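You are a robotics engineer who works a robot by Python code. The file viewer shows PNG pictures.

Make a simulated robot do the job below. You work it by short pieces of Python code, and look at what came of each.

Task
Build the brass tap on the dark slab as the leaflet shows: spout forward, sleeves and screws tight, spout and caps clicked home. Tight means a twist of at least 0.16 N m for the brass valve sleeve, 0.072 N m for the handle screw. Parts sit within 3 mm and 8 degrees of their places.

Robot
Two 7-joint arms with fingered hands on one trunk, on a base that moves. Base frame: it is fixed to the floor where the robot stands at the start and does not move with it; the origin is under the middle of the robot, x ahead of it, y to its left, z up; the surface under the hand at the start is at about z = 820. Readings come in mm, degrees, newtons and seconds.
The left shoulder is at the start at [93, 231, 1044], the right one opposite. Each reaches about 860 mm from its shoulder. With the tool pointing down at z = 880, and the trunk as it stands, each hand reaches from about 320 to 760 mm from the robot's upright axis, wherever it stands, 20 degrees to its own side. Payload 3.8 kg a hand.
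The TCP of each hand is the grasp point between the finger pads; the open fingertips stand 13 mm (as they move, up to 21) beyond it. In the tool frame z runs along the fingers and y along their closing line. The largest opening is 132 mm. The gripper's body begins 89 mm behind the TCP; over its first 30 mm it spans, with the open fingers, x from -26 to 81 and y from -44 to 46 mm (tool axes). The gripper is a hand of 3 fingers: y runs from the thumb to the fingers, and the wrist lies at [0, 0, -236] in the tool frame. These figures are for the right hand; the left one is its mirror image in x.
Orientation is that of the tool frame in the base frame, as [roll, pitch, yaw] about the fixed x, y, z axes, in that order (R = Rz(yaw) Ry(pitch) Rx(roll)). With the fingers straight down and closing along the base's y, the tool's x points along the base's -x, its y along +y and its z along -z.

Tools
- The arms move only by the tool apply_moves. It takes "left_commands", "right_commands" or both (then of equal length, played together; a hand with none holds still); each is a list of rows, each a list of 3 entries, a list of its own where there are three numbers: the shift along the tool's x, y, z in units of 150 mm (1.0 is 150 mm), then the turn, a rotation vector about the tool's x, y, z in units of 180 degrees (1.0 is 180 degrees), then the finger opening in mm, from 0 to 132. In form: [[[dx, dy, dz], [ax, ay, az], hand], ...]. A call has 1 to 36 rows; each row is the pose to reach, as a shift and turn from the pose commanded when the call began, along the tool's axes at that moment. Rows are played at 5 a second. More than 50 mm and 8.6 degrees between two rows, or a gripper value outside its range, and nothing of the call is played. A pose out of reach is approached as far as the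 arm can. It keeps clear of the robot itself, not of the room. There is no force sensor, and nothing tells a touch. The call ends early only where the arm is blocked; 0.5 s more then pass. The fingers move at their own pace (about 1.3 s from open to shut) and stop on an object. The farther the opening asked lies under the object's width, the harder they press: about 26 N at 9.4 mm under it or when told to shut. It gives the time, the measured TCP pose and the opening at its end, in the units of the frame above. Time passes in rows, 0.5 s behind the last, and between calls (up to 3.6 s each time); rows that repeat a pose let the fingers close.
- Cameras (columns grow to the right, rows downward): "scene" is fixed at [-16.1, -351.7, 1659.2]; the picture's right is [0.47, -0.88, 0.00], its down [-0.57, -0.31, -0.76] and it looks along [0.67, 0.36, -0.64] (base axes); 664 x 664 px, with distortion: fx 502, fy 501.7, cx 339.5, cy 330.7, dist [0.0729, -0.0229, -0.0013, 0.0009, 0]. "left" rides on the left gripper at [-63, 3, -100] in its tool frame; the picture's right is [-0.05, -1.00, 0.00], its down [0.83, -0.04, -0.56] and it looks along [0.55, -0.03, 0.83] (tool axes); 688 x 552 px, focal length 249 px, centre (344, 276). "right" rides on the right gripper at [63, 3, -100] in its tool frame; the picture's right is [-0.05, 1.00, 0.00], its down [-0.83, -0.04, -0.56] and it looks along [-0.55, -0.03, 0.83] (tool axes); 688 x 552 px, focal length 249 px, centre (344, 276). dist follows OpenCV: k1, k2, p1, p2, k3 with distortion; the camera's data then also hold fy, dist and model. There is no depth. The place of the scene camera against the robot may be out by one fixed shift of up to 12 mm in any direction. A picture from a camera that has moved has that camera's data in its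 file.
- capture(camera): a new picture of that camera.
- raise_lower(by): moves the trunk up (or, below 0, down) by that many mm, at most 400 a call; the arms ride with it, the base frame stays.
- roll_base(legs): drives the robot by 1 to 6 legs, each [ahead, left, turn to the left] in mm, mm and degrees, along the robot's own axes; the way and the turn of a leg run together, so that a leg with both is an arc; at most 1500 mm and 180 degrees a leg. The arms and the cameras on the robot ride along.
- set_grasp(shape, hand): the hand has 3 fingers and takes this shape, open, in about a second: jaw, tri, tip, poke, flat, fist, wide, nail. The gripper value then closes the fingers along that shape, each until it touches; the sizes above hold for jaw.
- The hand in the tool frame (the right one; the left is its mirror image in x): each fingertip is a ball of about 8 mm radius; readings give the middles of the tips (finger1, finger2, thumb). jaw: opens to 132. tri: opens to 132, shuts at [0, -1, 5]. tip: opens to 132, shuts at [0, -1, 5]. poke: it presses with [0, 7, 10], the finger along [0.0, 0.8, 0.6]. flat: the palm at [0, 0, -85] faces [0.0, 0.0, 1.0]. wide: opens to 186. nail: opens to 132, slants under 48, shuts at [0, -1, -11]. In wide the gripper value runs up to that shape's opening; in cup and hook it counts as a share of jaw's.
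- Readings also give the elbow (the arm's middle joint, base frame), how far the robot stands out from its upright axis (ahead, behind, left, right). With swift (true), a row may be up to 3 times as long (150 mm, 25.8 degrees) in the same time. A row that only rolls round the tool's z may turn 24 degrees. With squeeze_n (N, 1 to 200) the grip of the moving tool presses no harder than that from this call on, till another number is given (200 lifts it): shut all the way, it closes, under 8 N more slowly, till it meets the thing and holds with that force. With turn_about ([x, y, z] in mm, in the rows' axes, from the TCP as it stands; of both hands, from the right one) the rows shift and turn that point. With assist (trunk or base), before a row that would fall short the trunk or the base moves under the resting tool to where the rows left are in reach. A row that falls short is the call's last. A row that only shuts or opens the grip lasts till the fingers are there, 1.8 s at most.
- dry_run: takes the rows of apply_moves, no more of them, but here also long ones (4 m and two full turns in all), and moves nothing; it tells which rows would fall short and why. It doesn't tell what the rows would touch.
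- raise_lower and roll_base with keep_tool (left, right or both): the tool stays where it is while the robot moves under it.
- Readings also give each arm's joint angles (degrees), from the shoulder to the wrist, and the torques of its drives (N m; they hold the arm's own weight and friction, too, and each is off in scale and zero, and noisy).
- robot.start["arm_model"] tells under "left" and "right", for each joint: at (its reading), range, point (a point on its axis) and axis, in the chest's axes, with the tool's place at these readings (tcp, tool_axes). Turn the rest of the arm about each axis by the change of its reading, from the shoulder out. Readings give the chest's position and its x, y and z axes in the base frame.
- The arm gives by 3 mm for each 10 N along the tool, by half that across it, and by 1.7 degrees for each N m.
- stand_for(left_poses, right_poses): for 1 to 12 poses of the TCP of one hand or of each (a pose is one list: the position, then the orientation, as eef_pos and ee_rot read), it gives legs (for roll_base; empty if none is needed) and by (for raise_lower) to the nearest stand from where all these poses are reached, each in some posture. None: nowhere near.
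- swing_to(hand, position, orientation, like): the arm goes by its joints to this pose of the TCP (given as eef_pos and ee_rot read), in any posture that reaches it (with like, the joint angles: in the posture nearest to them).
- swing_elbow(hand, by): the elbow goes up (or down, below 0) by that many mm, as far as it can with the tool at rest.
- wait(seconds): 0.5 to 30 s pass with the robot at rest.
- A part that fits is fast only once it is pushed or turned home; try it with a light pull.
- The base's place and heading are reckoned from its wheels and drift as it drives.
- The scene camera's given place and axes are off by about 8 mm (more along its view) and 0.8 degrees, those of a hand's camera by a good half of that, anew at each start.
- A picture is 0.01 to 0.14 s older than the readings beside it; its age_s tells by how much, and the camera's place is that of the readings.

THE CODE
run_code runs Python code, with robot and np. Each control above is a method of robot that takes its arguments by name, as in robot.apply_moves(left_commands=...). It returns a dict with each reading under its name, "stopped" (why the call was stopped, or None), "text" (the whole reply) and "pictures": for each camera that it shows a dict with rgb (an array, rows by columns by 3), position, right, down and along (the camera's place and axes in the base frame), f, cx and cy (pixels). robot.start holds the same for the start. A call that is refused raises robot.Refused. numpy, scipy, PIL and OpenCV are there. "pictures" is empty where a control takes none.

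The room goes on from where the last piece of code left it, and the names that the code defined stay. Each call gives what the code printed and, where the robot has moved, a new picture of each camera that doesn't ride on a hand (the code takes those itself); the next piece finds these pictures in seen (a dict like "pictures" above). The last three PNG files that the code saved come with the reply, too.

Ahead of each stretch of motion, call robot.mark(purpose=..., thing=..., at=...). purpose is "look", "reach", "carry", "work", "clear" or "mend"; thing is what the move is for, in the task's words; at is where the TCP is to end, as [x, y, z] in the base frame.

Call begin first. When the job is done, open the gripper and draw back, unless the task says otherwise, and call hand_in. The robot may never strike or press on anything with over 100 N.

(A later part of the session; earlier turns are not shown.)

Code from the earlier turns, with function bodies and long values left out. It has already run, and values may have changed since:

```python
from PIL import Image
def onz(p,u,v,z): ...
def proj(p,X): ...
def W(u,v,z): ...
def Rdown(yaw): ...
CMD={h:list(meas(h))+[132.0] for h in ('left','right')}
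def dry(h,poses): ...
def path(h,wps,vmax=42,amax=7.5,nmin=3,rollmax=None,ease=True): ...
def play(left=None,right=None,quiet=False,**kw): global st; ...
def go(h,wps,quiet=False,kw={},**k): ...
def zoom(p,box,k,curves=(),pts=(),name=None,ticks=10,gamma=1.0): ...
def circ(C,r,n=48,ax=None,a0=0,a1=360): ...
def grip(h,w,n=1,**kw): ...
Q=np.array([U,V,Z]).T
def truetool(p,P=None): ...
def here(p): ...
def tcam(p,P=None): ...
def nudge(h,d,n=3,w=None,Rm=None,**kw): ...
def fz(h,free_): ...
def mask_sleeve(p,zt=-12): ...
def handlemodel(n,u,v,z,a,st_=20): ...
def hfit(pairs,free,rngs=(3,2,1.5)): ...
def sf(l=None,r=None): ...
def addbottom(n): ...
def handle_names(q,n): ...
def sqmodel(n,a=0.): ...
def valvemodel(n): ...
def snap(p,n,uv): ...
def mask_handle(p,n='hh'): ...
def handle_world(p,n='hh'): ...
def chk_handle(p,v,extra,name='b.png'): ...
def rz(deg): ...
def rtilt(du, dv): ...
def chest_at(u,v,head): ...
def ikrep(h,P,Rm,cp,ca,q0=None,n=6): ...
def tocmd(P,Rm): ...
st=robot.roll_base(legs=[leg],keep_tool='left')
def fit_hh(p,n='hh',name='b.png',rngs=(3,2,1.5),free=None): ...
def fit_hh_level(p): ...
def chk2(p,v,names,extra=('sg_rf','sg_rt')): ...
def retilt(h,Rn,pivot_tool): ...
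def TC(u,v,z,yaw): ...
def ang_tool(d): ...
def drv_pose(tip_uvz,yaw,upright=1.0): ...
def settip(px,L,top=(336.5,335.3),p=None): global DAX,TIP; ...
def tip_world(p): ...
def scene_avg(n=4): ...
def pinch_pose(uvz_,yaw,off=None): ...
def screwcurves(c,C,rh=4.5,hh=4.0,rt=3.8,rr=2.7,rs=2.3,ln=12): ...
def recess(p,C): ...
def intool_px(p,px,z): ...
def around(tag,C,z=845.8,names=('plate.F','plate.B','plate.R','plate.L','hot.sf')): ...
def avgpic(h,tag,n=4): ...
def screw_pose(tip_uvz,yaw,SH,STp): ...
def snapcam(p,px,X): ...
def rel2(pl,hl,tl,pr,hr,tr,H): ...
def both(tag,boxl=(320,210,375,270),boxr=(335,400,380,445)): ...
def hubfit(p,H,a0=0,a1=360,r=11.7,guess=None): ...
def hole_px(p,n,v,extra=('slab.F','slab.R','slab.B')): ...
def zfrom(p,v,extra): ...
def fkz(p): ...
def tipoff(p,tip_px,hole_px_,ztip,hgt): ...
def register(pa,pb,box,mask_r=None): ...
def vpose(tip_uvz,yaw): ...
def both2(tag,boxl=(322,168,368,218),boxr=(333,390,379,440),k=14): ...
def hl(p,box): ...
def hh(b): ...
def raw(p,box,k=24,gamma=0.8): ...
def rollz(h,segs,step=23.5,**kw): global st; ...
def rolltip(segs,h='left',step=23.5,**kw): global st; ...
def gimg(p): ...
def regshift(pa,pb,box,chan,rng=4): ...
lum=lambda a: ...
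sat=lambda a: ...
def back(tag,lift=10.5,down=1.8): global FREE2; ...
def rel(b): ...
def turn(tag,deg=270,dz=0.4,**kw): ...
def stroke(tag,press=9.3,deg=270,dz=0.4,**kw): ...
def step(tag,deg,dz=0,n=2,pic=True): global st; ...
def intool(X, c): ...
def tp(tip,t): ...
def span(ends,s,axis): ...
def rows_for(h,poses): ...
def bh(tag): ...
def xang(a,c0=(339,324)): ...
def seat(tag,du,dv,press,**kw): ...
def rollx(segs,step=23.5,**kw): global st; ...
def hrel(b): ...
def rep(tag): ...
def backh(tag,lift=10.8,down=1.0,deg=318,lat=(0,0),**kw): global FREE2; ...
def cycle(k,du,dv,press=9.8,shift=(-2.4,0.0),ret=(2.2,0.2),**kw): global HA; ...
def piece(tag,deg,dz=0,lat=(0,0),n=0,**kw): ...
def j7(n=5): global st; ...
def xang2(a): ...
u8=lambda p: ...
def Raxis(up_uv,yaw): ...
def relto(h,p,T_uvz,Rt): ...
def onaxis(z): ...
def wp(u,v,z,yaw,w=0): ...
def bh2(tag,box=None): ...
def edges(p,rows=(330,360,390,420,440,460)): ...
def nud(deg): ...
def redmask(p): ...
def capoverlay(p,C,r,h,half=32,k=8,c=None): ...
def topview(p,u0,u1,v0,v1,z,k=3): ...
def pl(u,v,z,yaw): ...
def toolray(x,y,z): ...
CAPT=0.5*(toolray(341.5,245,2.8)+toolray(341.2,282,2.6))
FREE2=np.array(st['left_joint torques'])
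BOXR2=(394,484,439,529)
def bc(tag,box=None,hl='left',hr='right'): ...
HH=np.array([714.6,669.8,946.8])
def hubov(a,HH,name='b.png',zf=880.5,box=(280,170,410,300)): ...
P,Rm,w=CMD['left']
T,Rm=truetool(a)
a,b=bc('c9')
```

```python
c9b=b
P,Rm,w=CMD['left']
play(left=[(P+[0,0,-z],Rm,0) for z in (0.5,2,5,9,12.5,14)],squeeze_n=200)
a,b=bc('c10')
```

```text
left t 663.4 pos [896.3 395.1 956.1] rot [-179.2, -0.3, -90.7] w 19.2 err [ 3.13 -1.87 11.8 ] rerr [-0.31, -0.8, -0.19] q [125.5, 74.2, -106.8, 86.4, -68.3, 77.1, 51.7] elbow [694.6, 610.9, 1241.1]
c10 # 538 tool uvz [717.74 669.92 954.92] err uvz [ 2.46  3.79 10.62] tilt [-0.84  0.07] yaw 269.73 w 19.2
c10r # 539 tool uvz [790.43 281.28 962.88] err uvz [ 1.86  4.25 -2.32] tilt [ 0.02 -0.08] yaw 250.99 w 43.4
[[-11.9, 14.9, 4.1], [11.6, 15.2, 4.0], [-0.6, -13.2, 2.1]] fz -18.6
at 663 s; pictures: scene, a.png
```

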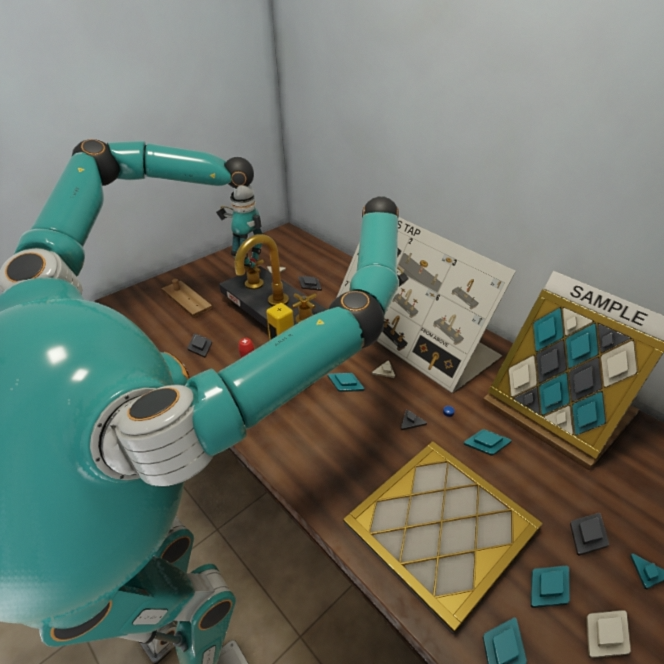

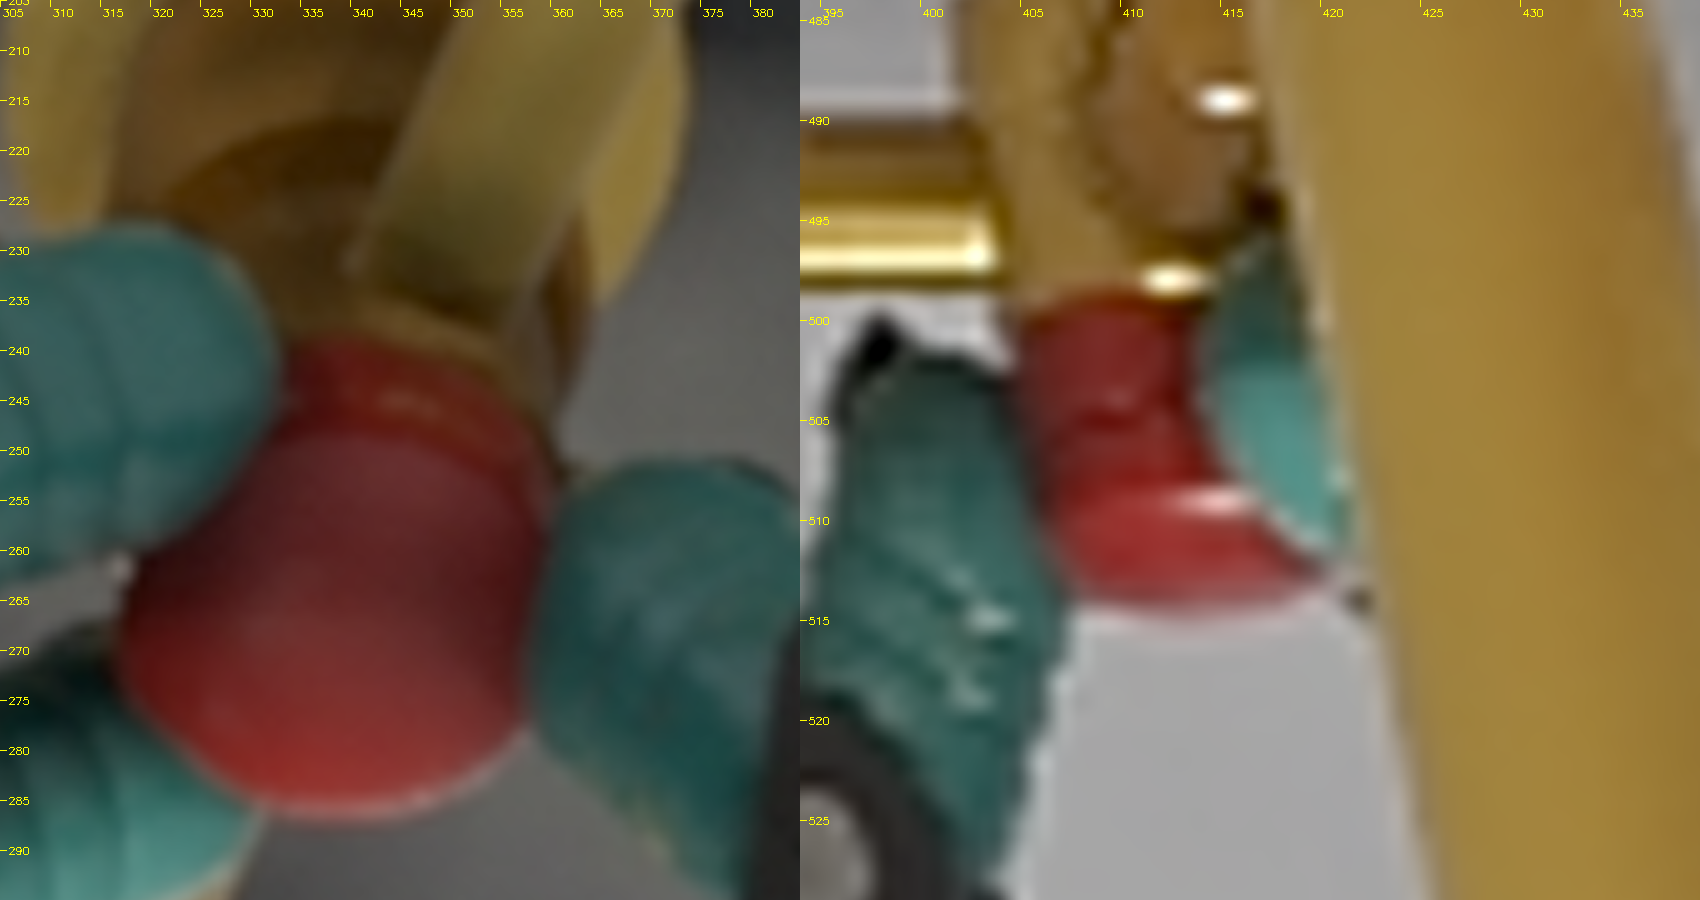

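```python
c10b=b
nudge('left',(0,0,13.5),n=3)
print(fz('left',FREE2))
nudge('left',(0,0,7),n=3,squeeze_n=4)
a,b=bc('c11')
```

```text
left t 664.3 pos [897.9 394.4 957.1] rot [-179.5, 0.0, -90.7] w 18.9 err [ 4.73 -2.57 -0.7 ] rerr [-0.01, -0.5, -0.2] q [125.9, 74.3, -106.6, 86.6, -68.2, 78.0, 51.9] elbow [696.8, 613.2, 1245.7]
-2.013743570189311
left t 665.4 pos [895.5 395.4 961.6] rot [-179.8, 0.0, -90.8] w 14.9 err [ 2.33 -1.57 -3.2 ] rerr [-0.0, -0.2, -0.3] q [126.2, 74.5, -106.4, 86.9, -68.1, 78.5, 52.1] elbow [693.4, 611.4, 1244.5]
c11 # 540 tool uvz [716.87 670.2  959.72] err uvz [ 1.6   4.07 -5.08] tilt [-0.22 -0.16] yaw 269.69 w 14.9
c11r # 541 tool uvz [792.96 282.68 964.77] err uvz [ 4.39  5.65 -0.43] tilt [-0.04  0.03] yaw 250.97 w 43.4
[[-12.0, 16.2, 4.6], [11.6, 16.5, 5.0], [0.6, -16.0, 3.7]] fz 4.7
at 665 s; pictures: scene, a.png
```

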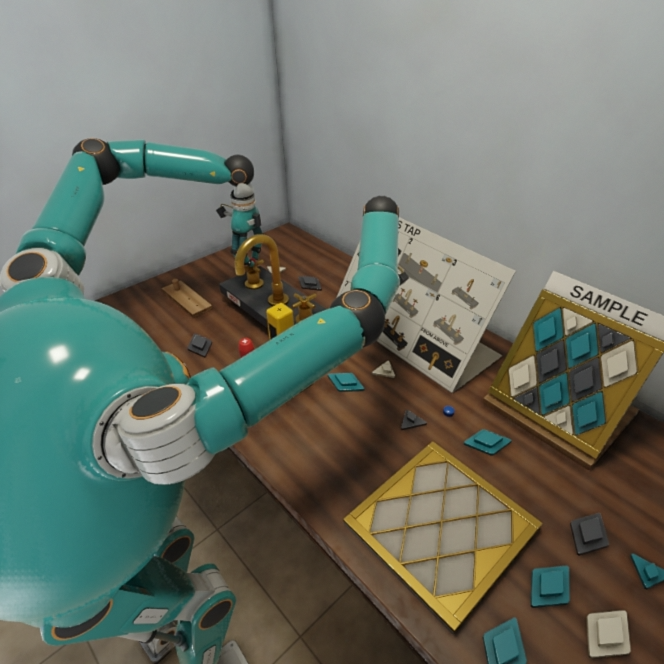

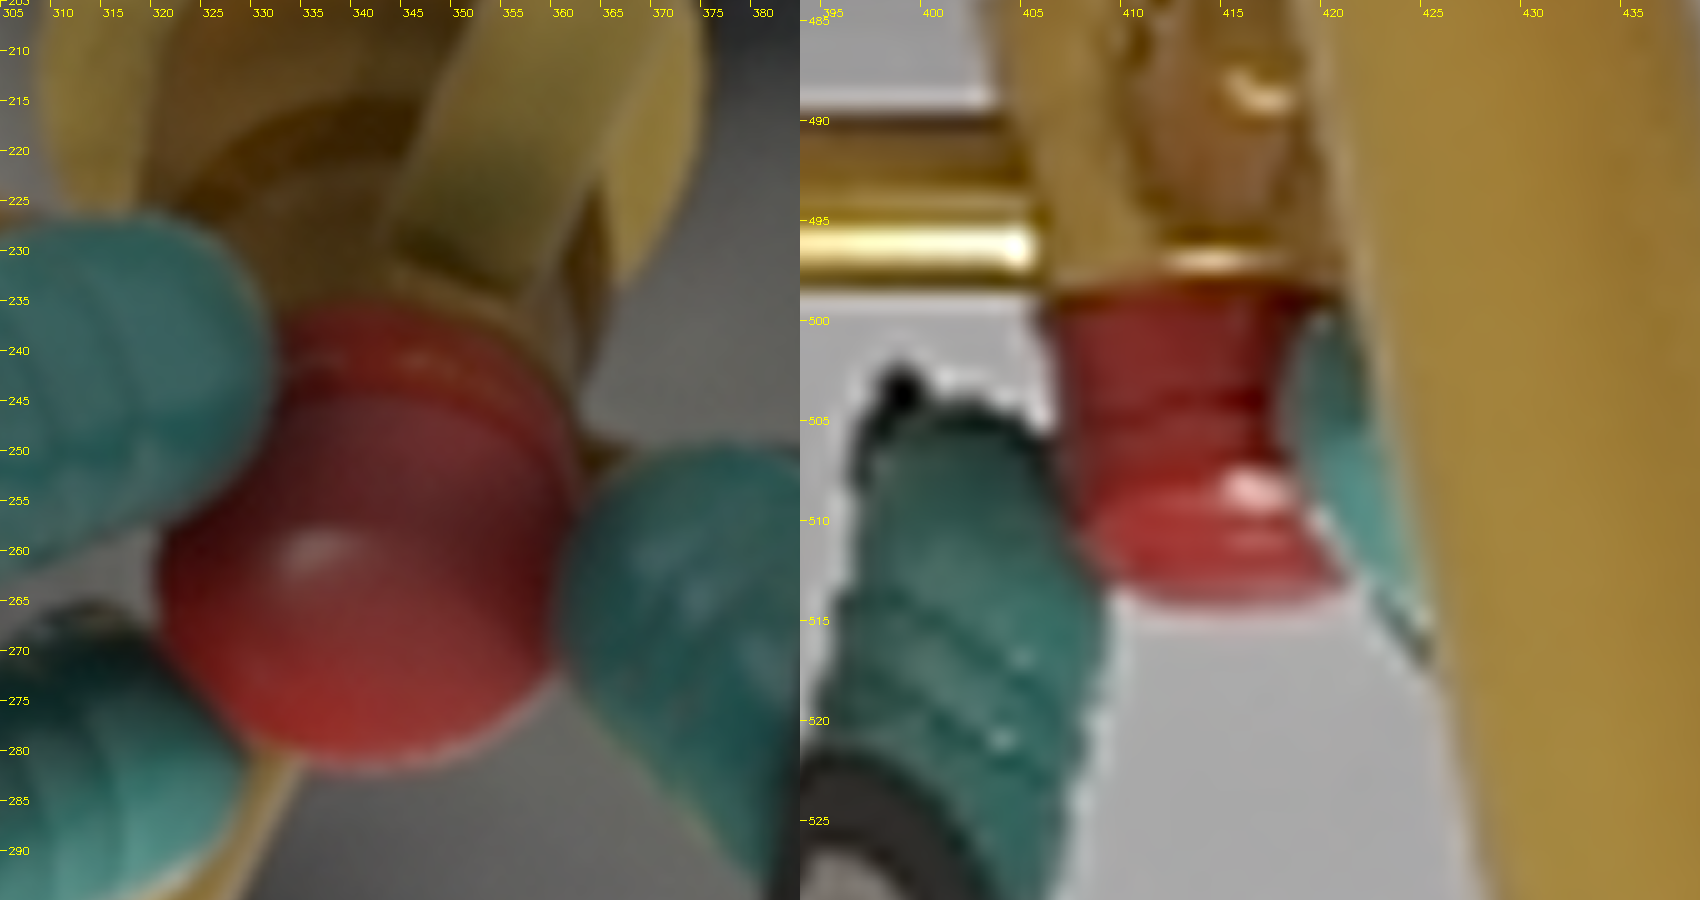

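```python
robot.mark(purpose='clear',thing='red cap',at=[float(x) for x in TC(640,720,1008,270)[0]])
grip('left',50)
print(st['left_fingertips'],fz('left',FREE2))
b=avgpic('right','c12r',5)
zoom(b,BOXR2,20,gamma=0.7,ticks=5,name='b.png')
P,Rm,w=CMD['left']
PLl=path('left',[(P+[0,0,28],Rm,56),wp(690,688,1004,270,64),wp(640,720,1010,270,70)],vmax=20)
PLr=path('right',[wp(783,170,955,215,44),wp(775,52,915,176,42),wp(774.5,39,868,170,42)],vmax=36)
print(len(PLl),len(PLr),dry('right',PLr+[wp(774.5,39,829,170,42)]))
robot.mark(purpose='reach',thing='blue cap',at=[float(x) for x in TC(775,39,833,170)[0]])
play(left=PLl,right=PLr)
FREE3=np.array(st['right_joint torques'])
a=avgpic('right','d1',3);l=avgpic('left','d1l',3)
Image.fromarray(np.hstack([u8(l),u8(a)])).save('c.png')
Image.fromarray(capoverlay(a,(775,39,820.5),11.2,10,k=12)).save('a.png')
```

```text
left t 666.7 pos [895.4 395.1 962.5] rot [-179.8, -0.1, -90.8] w 49.0 err [ 2.23 -1.87 -2.3 ] rerr [-0.1, -0.2, -0.3] q [126.4, 74.4, -106.4, 86.7, -68.0, 78.8, 51.9] elbow [693.9, 612.6, 1247.4]
[[-12.2, 33.3, 5.2], [11.9, 33.1, 5.2], [0.0, -33.7, 3.7]] 0.6187514960636347
c12r # 542 tool uvz [790.56 283.82 963.21] err uvz [ 1.99  6.79 -1.99] tilt [-0.  -0.1] yaw 251.06 w 43.4
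8 12 every row is in reach
right fingertips at the last pose, as now bent (base frame): [[732.0, -188.0, 822.0], [755.0, -192.0, 821.0], [732.0, -250.0, 822.0]]
left t 669.6 pos [ 839.5  465.5 1008.1] rot [-179.8, -0.1, -90.8] w 68.7 err [ 0.37 -2.21 -1.9 ] rerr [-0.1, -0.2, -0.3] q [133.8, 90.7, -106.7, 101.6, -69.3, 85.4, 52.8] elbow [641.0, 686.7, 1254.6]
right t 669.6 pos [ 739.7 -217.7  863.2] rot [179.7, -0.2, 169.4] w 42.0 err [ 1.16  1.41 -4.8 ] rerr [0.33, 0.14, -0.1] q [93.0, 60.0, -66.4, 64.9, 88.5, -88.2, -74.2] elbow [440.7, -215.8, 1108.8]
d1 # 543 tool uvz [775.46  41.82 863.91] err uvz [ 5.82  8.55 -4.09] tilt [ 0.2  -0.25] yaw 169.87 w 42.0
d1l # 544 tool uvz [ 640.58  717.54 1007.21] err uvz [-0.56  2.11 -2.79] tilt [-0.27  0.01] yaw 269.7 w 68.7
at 670 s; pictures: scene, b.png, c.png, a.png
```

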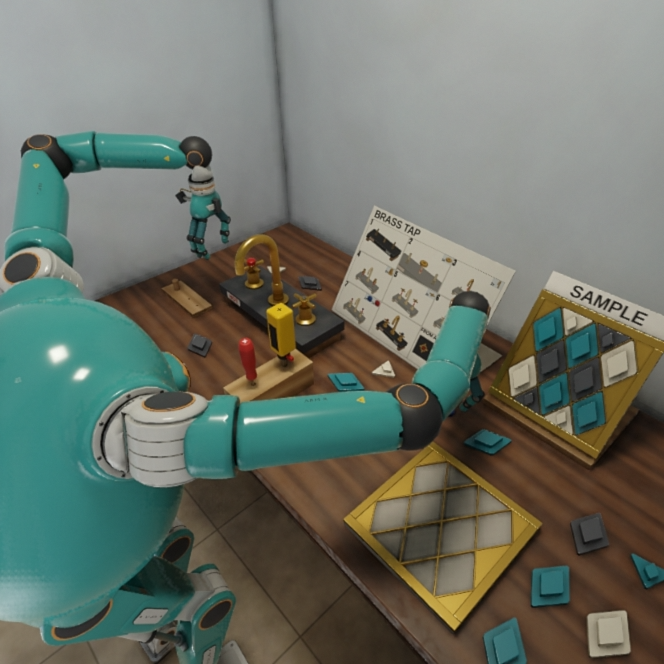

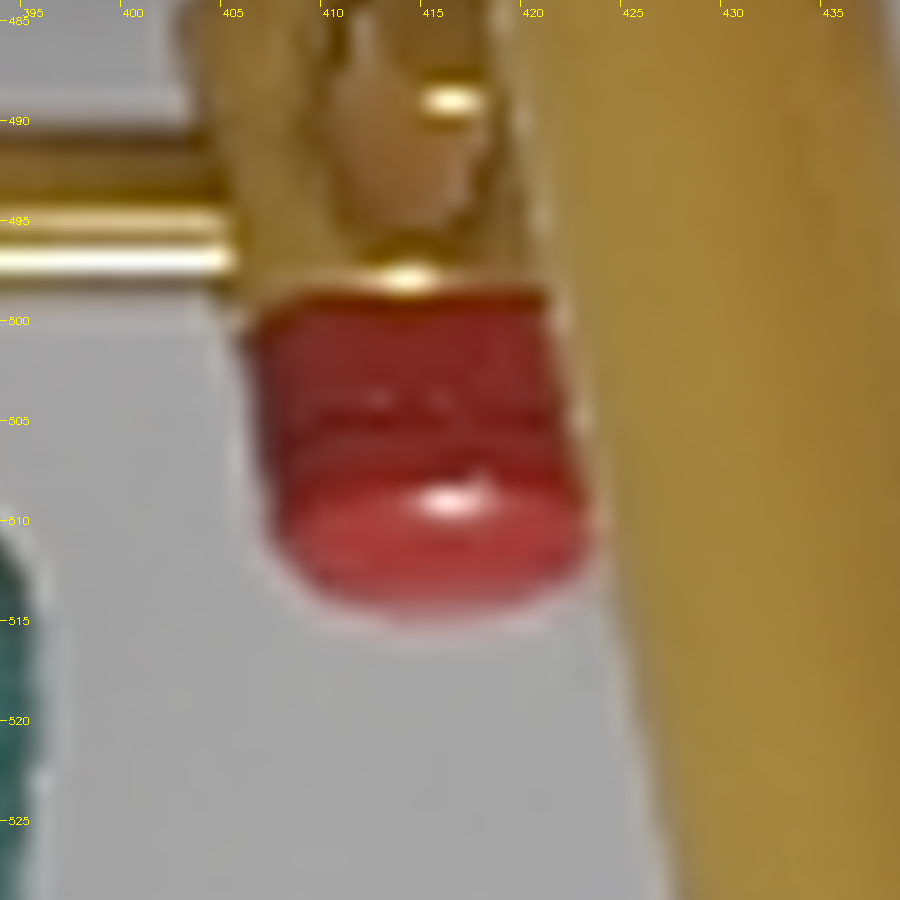

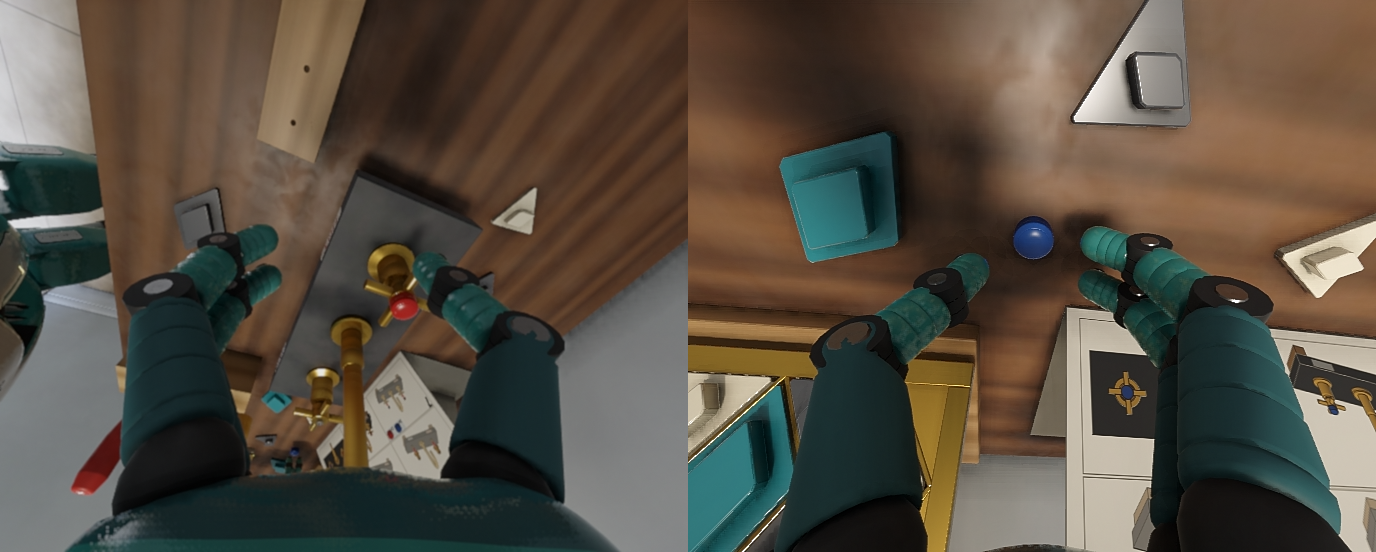

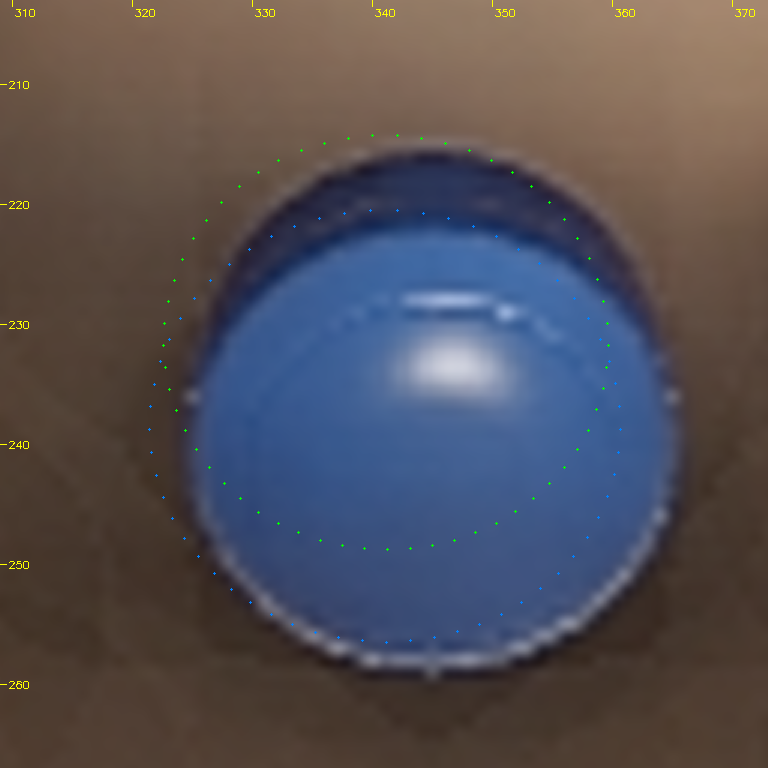

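```python
def tin(p,X):
    T,Rm=truetool(p);return Rm.T@(Q@np.array(X,float)-T)
c=tcam(a);X=0.5*(onz(c,345.1,222,830.5)+onz(c,345.1,258.6,830.8));t=tin(a,X);print(X,t,np.linalg.norm(onz(c,324.6,240,830.5)-onz(c,365.5,240,830.5))/2)
P,Rm,w=CMD['right']
d=Rm@np.array([t[0],t[1]-1.7,0]);print(Q.T@d)
go('right',[(P+d+[0,0,-11],Rm,38),(P+d+[0,0,-26],Rm,35)],vmax=12)
print(fz('right',FREE3))
a=avgpic('right','d2',3)
zoom(a,(290,215,400,305),9,gamma=0.7,name='a.png');print(st['right_fingertips'])
```

```text
[775.83  41.41 830.65] [-0.4  -0.62 33.26] 11.715573946361236
[ 0.74 -2.24 -0.  ]
right t 670.6 pos [ 738.5 -222.1  839.1] rot [179.7, -0.2, 169.5] w 35.5 err [-0.01 -0.63 -2.9 ] rerr [0.33, 0.14, 0.0] q [90.7, 59.2, -66.5, 63.7, 87.6, -85.9, -75.4] elbow [443.0, -213.7, 1097.5]
-0.31907704919903107
d2 # 545 tool uvz [776.93  36.97 839.91] err uvz [ 6.55  5.94 -2.09] tilt [ 0.1 -0.2] yaw 170.03 w 35.5
[[11.7, 25.8, 4.7], [-12.4, 25.9, 5.2], [0.2, -25.3, 4.2]]
at 671 s; pictures: scene, a.png
```

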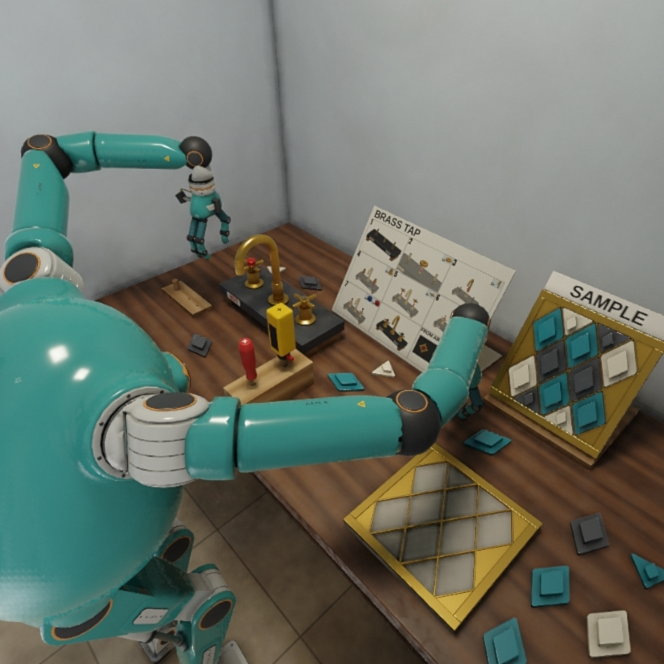

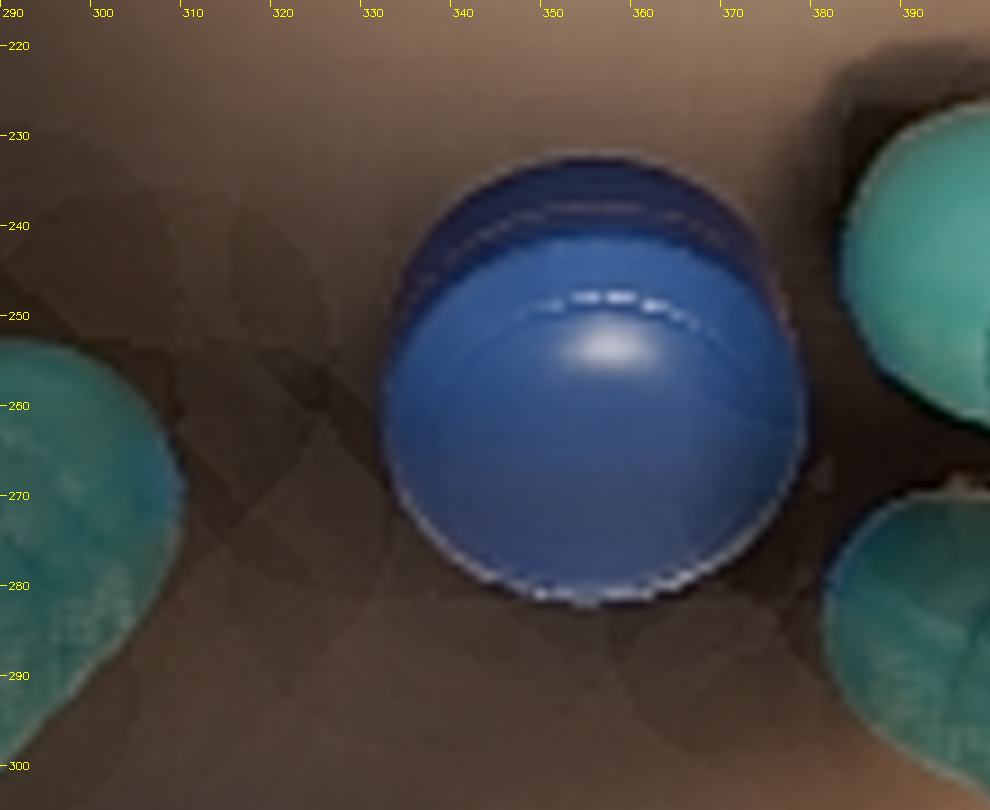

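```python
c=tcam(a);X=0.5*(onz(c,356.3,241,830.5)+onz(c,355.7,281.8,830.8));t=tin(a,X);print(X,t,np.linalg.norm(onz(c,332.5,261,830.5)-onz(c,379.6,261.5,830.5))/2)
P,Rm,w=CMD['right']
d=Rm@np.array([t[0],t[1]-1.9,0]);print(Q.T@d)
play(right=[(P+d*p_+[0,0,-q_],Rm,w) for p_,q_ in ((0.5,0.5),(0.9,2.5),(1,5.5),(1,7.6))])
print(fz('right',FREE3),st['right_fingertips'])
a=avgpic('right','d3',2)
zoom(a,(290,215,400,305),9,gamma=0.7,name='a.png');
```

```text
[776.95  41.72 830.65] [-0.78  4.65  9.28] 11.617052253983303
[0.36 2.83 0.  ]
right t 671.6 pos [ 738.3 -219.3  834.7] rot [179.7, -0.1, 169.5] w 36.6 err [-1.48 -0.38  0.3 ] rerr [0.31, 0.04, 0.0] q [90.2, 58.8, -66.5, 64.0, 87.2, -85.3, -74.9] elbow [442.3, -214.3, 1092.7]
-4.827173959296926 [[11.8, 25.4, 4.0], [-12.1, 24.7, 5.6], [-0.3, -27.1, 3.9]]
d3 # 546 tool uvz [775.59  39.73 834.94] err uvz [4.85 5.87 0.54] tilt [ 0.19 -0.36] yaw 170.06 w 36.6
at 672 s; pictures: scene, a.png
```

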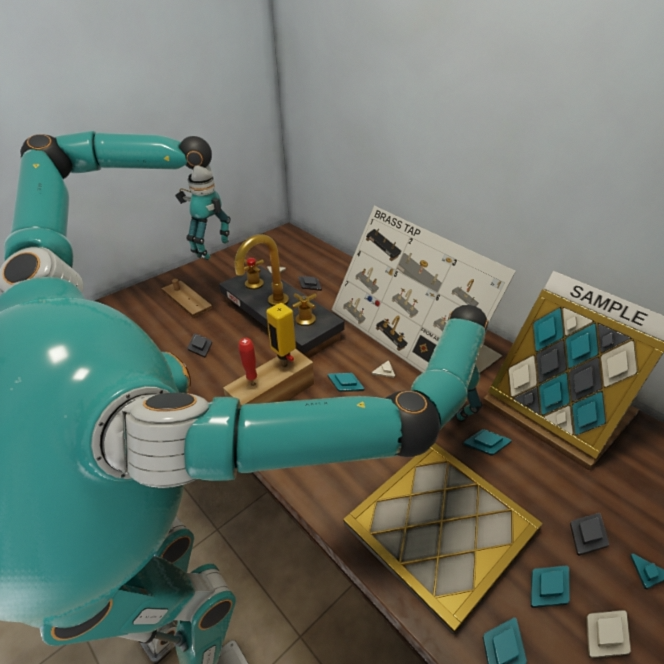

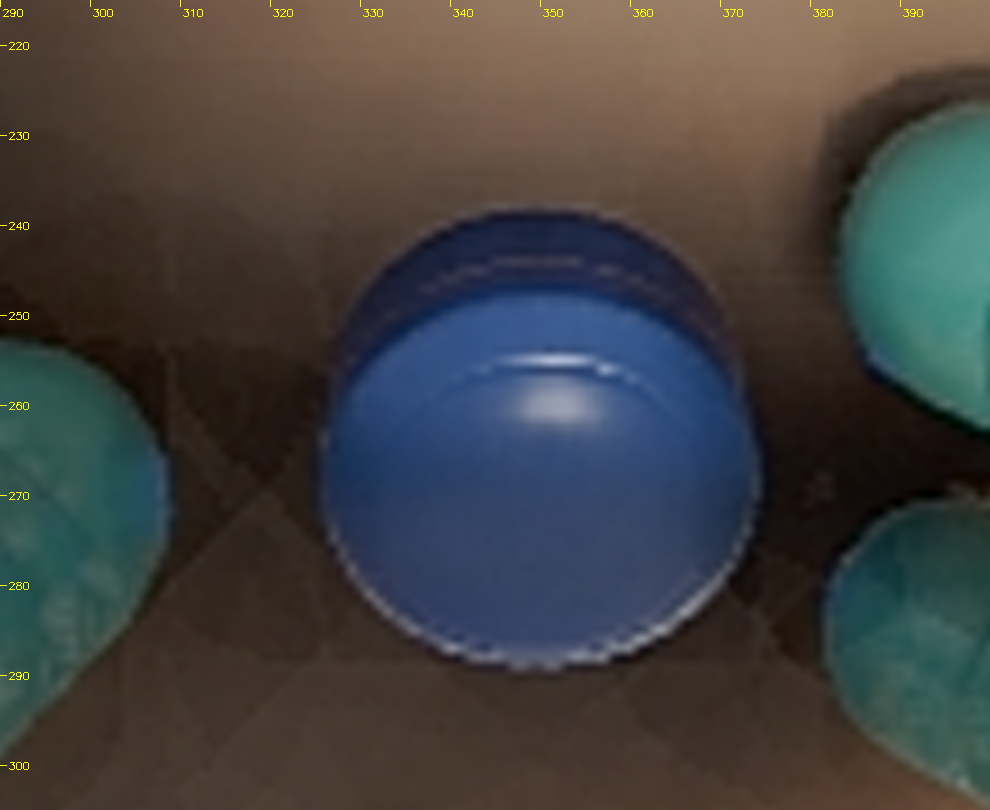

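```python
P,Rm,w=CMD['right']
play(right=[(P+[0,0,0.5],Rm,w),(P+[0,0,0.5],Rm,0)],squeeze_n=10)
print(fz('right',FREE3),st['right_fingertips'])
a0=avgpic('right','d4',2)
robot.mark(purpose='carry',thing='blue cap to the cold handle',at=[float(x) for x in TC(714.7,448.5,960,180)[0]])
P,Rm,w=CMD['right']
play(right=[(P+[0,0,z],Rm,0) for z in (1.5,4,8,13,17)])
print(fz('right',FREE3),st['right_fingertips'])
a=avgpic('right','d5',3)
Image.fromarray(np.hstack([zoom(x,(300,215,400,305),8,gamma=0.7) for x in (a0,a)])).save('a.png')
```

```text
right t 672.5 pos [ 738.  -220.3  834.3] rot [-179.9, 0.0, 169.4] w 22.3 err [-1.78 -1.38 -0.6 ] rerr [-0.1, 0.02, -0.1] q [90.4, 58.9, -66.6, 64.1, 86.9, -85.4, -74.7] elbow [442.3, -214.3, 1092.7]
-4.1755193736447564 [[11.6, 18.5, 5.4], [-12.1, 19.4, 5.2], [-0.3, -22.1, 4.9]]
d4 # 547 tool uvz [775.71  36.02 834.86] err uvz [ 4.97  2.17 -0.04] tilt [-0.07  0.18] yaw 169.89 w 22.3
right t 674.1 pos [ 739.7 -220.   850.7] rot [179.9, -0.1, 169.6] w 13.4 err [-0.08 -1.08 -1.2 ] rerr [0.12, 0.08, 0.1] q [92.6, 60.1, -67.9, 64.9, 88.8, -86.3, -74.4] elbow [441.8, -216.4, 1103.8]
0.16662198276906195 [[11.4, 14.3, 4.7], [-12.5, 13.7, 5.1], [-0.5, -15.1, 4.1]]
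d5 # 548 tool uvz [774.87  38.62 849.99] err uvz [ 4.13  4.76 -1.91] tilt [ 0.11 -0.08] yaw 169.98 w 13.4
at 674 s; pictures: scene, a.png
```

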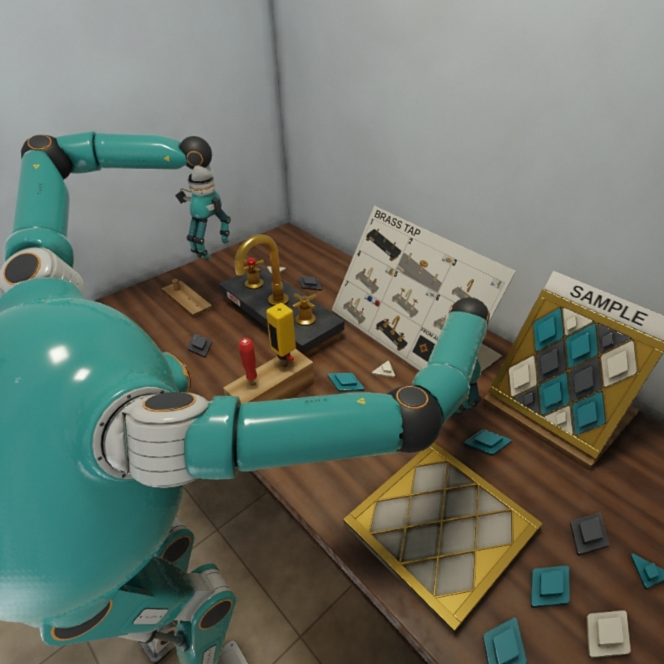

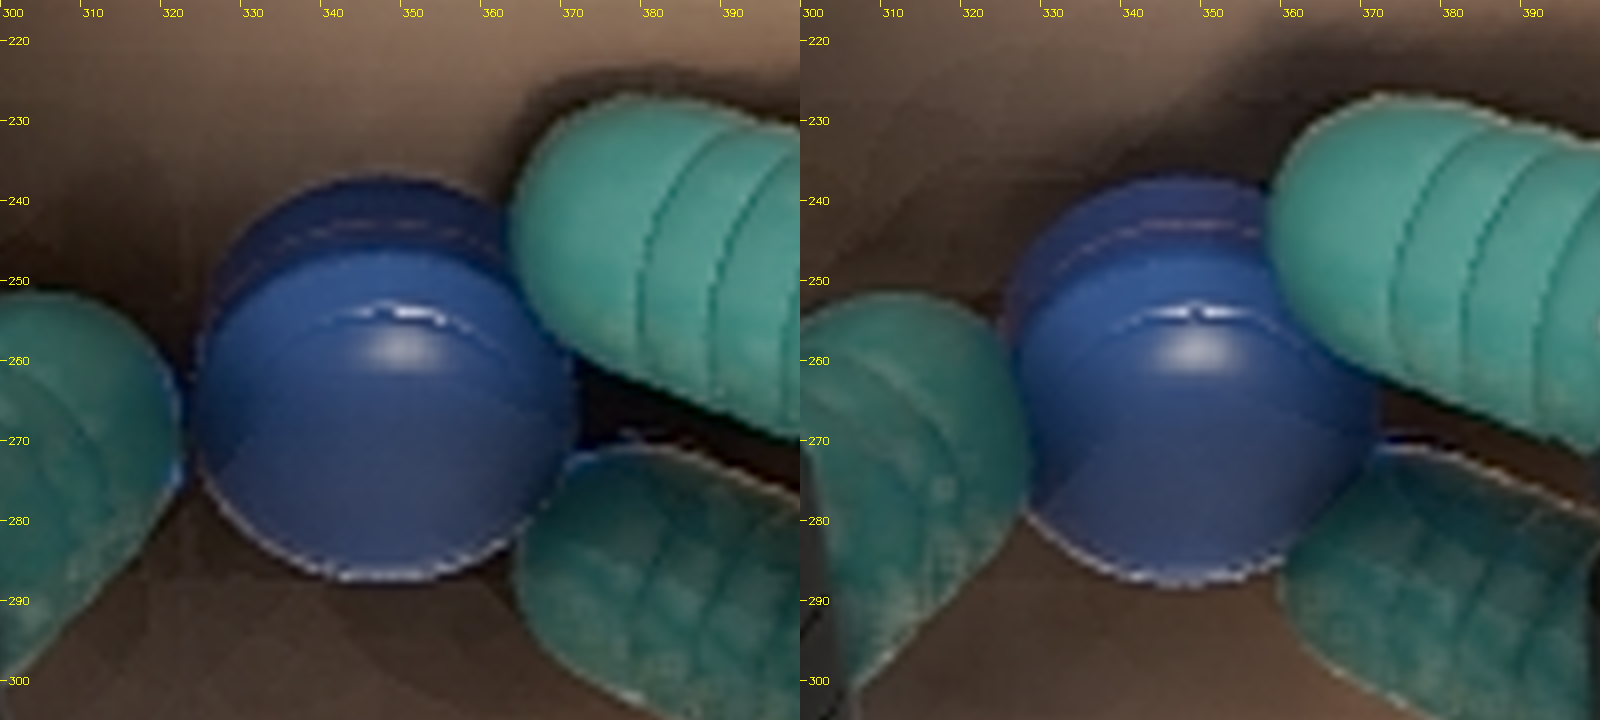

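```python
c=tcam(a);zt=here(a)[0][2]
CAPR=tin(a,0.5*(onz(c,348.1,246.3,zt-3.2)+onz(c,347.5,287.6,zt-2.9)));print(CAPR,tin(a,onz(c,348.2,237,zt-13.2)))
Rt=Rdown(180);off=Q.T@(Rt@np.array([CAPR[0],CAPR[1],0]));print(off)
Pe=W(714.7-off[0]-3.3,448.5-off[1]-5,978);Re=TC(0,0,0,180)[1]
P,Rm,w=CMD['right']
PL=path('right',[(P+W(-1,6,40),Rm,0),wp(762,150,955,173),wp(728,370,996,178),(Pe+[0,0,12],Re,0),(Pe,Re,0)],vmax=34);print(len(PL),dry('right',PL))
play(right=PL)
FREE2=np.array(st['right_joint torques'])
BOXL=(308,205,388,295);BOXK=(296,390,341,435)
a,b=bc('d6',BOXK,'right','left')
T,Rm=truetool(a);print(Q.T@(T+Rm@np.array([CAPR[0],CAPR[1],13.2])))
HC=np.array([714.7,448.5,947.3]);hubov(a,HC)
```

```text
[0.02 0.54 3.05] [11.24  1.31 13.22]
[-0.19  0.51  0.  ]
17 every row is in reach
right fingertips at the last pose, as now bent (base frame): [[805.0, 201.0, 971.0], [829.0, 200.0, 971.0], [817.0, 171.0, 972.0]]
right t 677.9 pos [814.8 186.8 976.6] rot [179.8, 0.0, 179.5] w 13.5 err [-2.25 -0.38 -1.4 ] rerr [0.2, -0.0, 0.0] q [118.2, 16.9, -67.6, 53.1, 90.9, -98.4, -47.8] elbow [575.4, 12.2, 1169.7]
d6 # 549 tool uvz [712.14 448.82 976.61] err uvz [ 0.55  5.82 -1.39] tilt [ 0.03 -0.13] yaw 180.02 w 13.5
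d6r # 550 tool uvz [ 640.79  717.43 1007.09] err uvz [-0.36  2.   -2.91] tilt [-0.25 -0.01] yaw 269.68 w 68.7
[[11.4, 14.3, 4.7], [-12.5, 13.7, 5.1], [-0.3, -17.6, 4.5]] fz 0.0
[711.94 449.35 963.41]
at 678 s; pictures: scene, a.png, b.png
```

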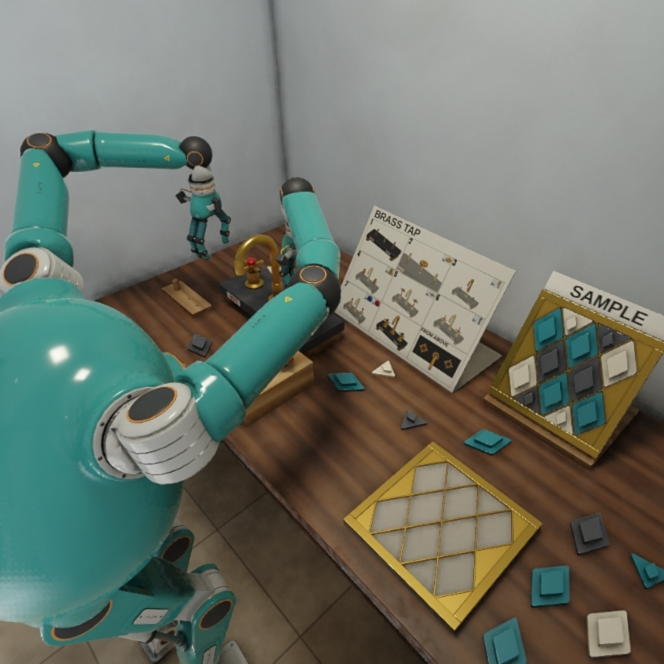

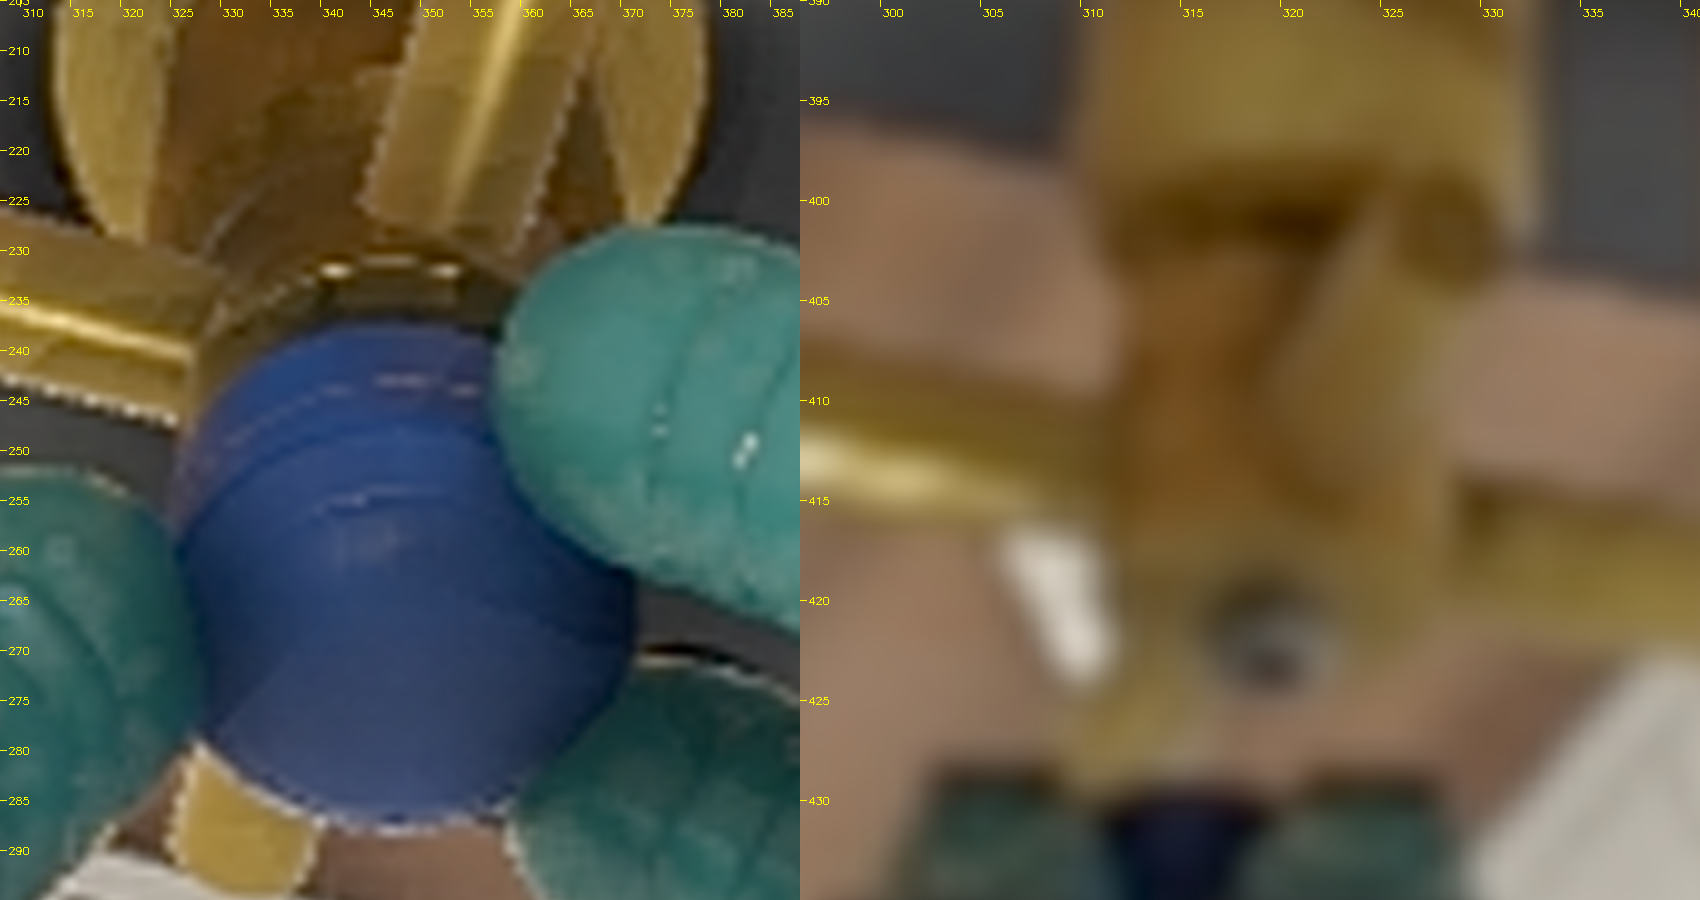

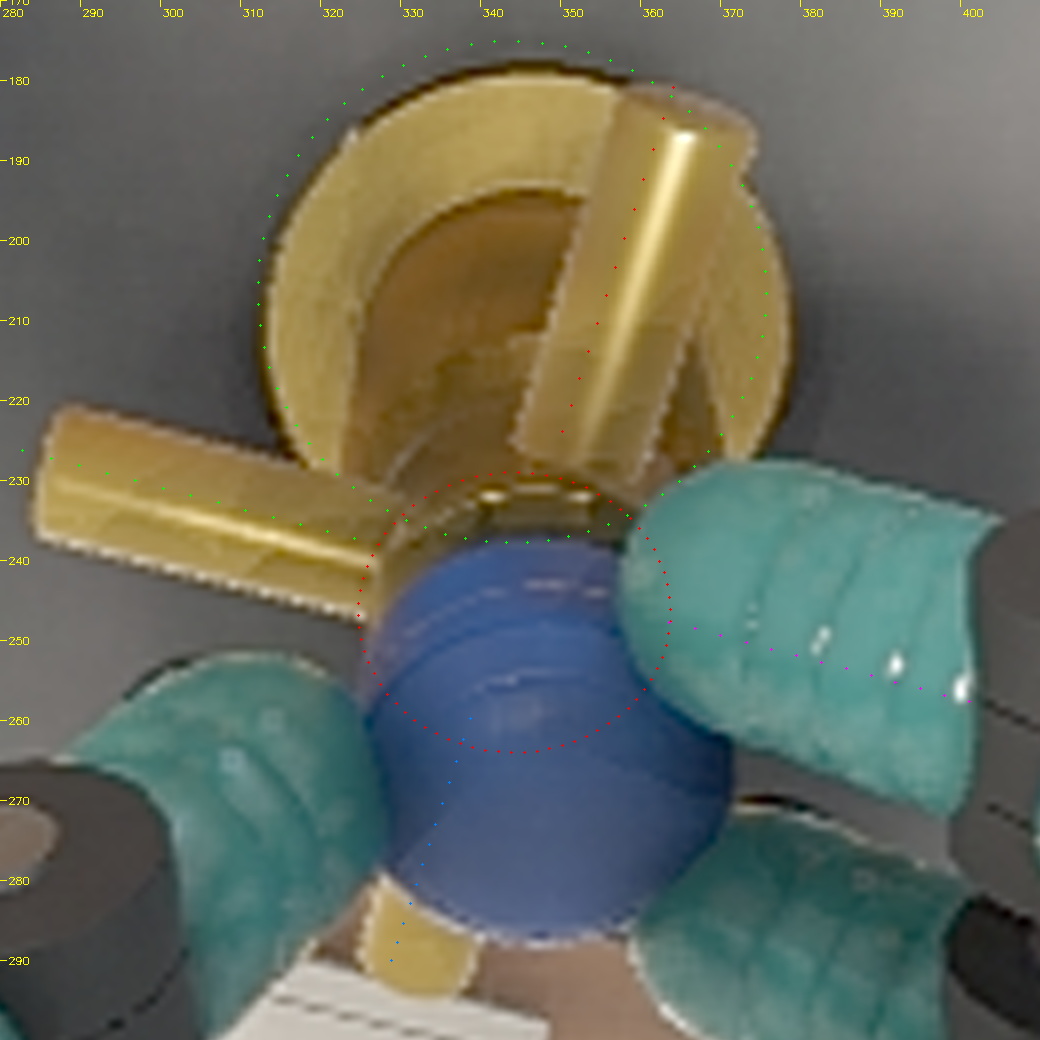

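```python
CAPR=np.array([0.0,0.7,13.2])
def capoff(a,px):
    c=tcam(a);T,Rm=truetool(a);C=Q.T@(T+Rm@CAPR);H=onz(c,*px,947.3);print('cap',C,'hub',H,'go',H-C);return H-C
d=capoff(a,(346.4,247.8))
P,Rm,w=CMD['right']
play(right=[(P+W(d[0]*p_,d[1]*p_,-q_),Rm,0) for p_,q_ in ((0.4,1),(0.85,4),(1,8),(1,10.2))])
a,b=bc('d7',BOXK,'right','left')
T,Rm=truetool(a);print(Q.T@(T+Rm@CAPR));hubov(a,HC)
```

```text
cap [711.91 449.51 963.41] hub [714.7  449.76 947.3 ] go [  2.79   0.25 -16.11]
right t 679.0 pos [819.6 185.2 965.3] rot [179.8, 0.0, 179.5] w 13.5 err [-0.17 -1.31 -2.5 ] rerr [0.2, -0.0, 0.0] q [117.3, 16.3, -67.9, 51.9, 90.1, -97.4, -48.7] elbow [572.3, 13.7, 1161.1]
d7 # 551 tool uvz [715.54 446.75 964.91] err uvz [ 1.16  3.5  -2.89] tilt [ 0.03 -0.15] yaw 180.0 w 13.5
d7r # 552 tool uvz [ 640.56  717.54 1007.01] err uvz [-0.58  2.12 -2.99] tilt [-0.26  0.  ] yaw 269.7 w 68.7
[[11.4, 14.3, 4.7], [-12.5, 13.7, 5.1], [-0.3, -17.6, 4.5]] fz -0.8
[715.31 447.44 951.72]
at 679 s; pictures: scene, a.png, b.png
```

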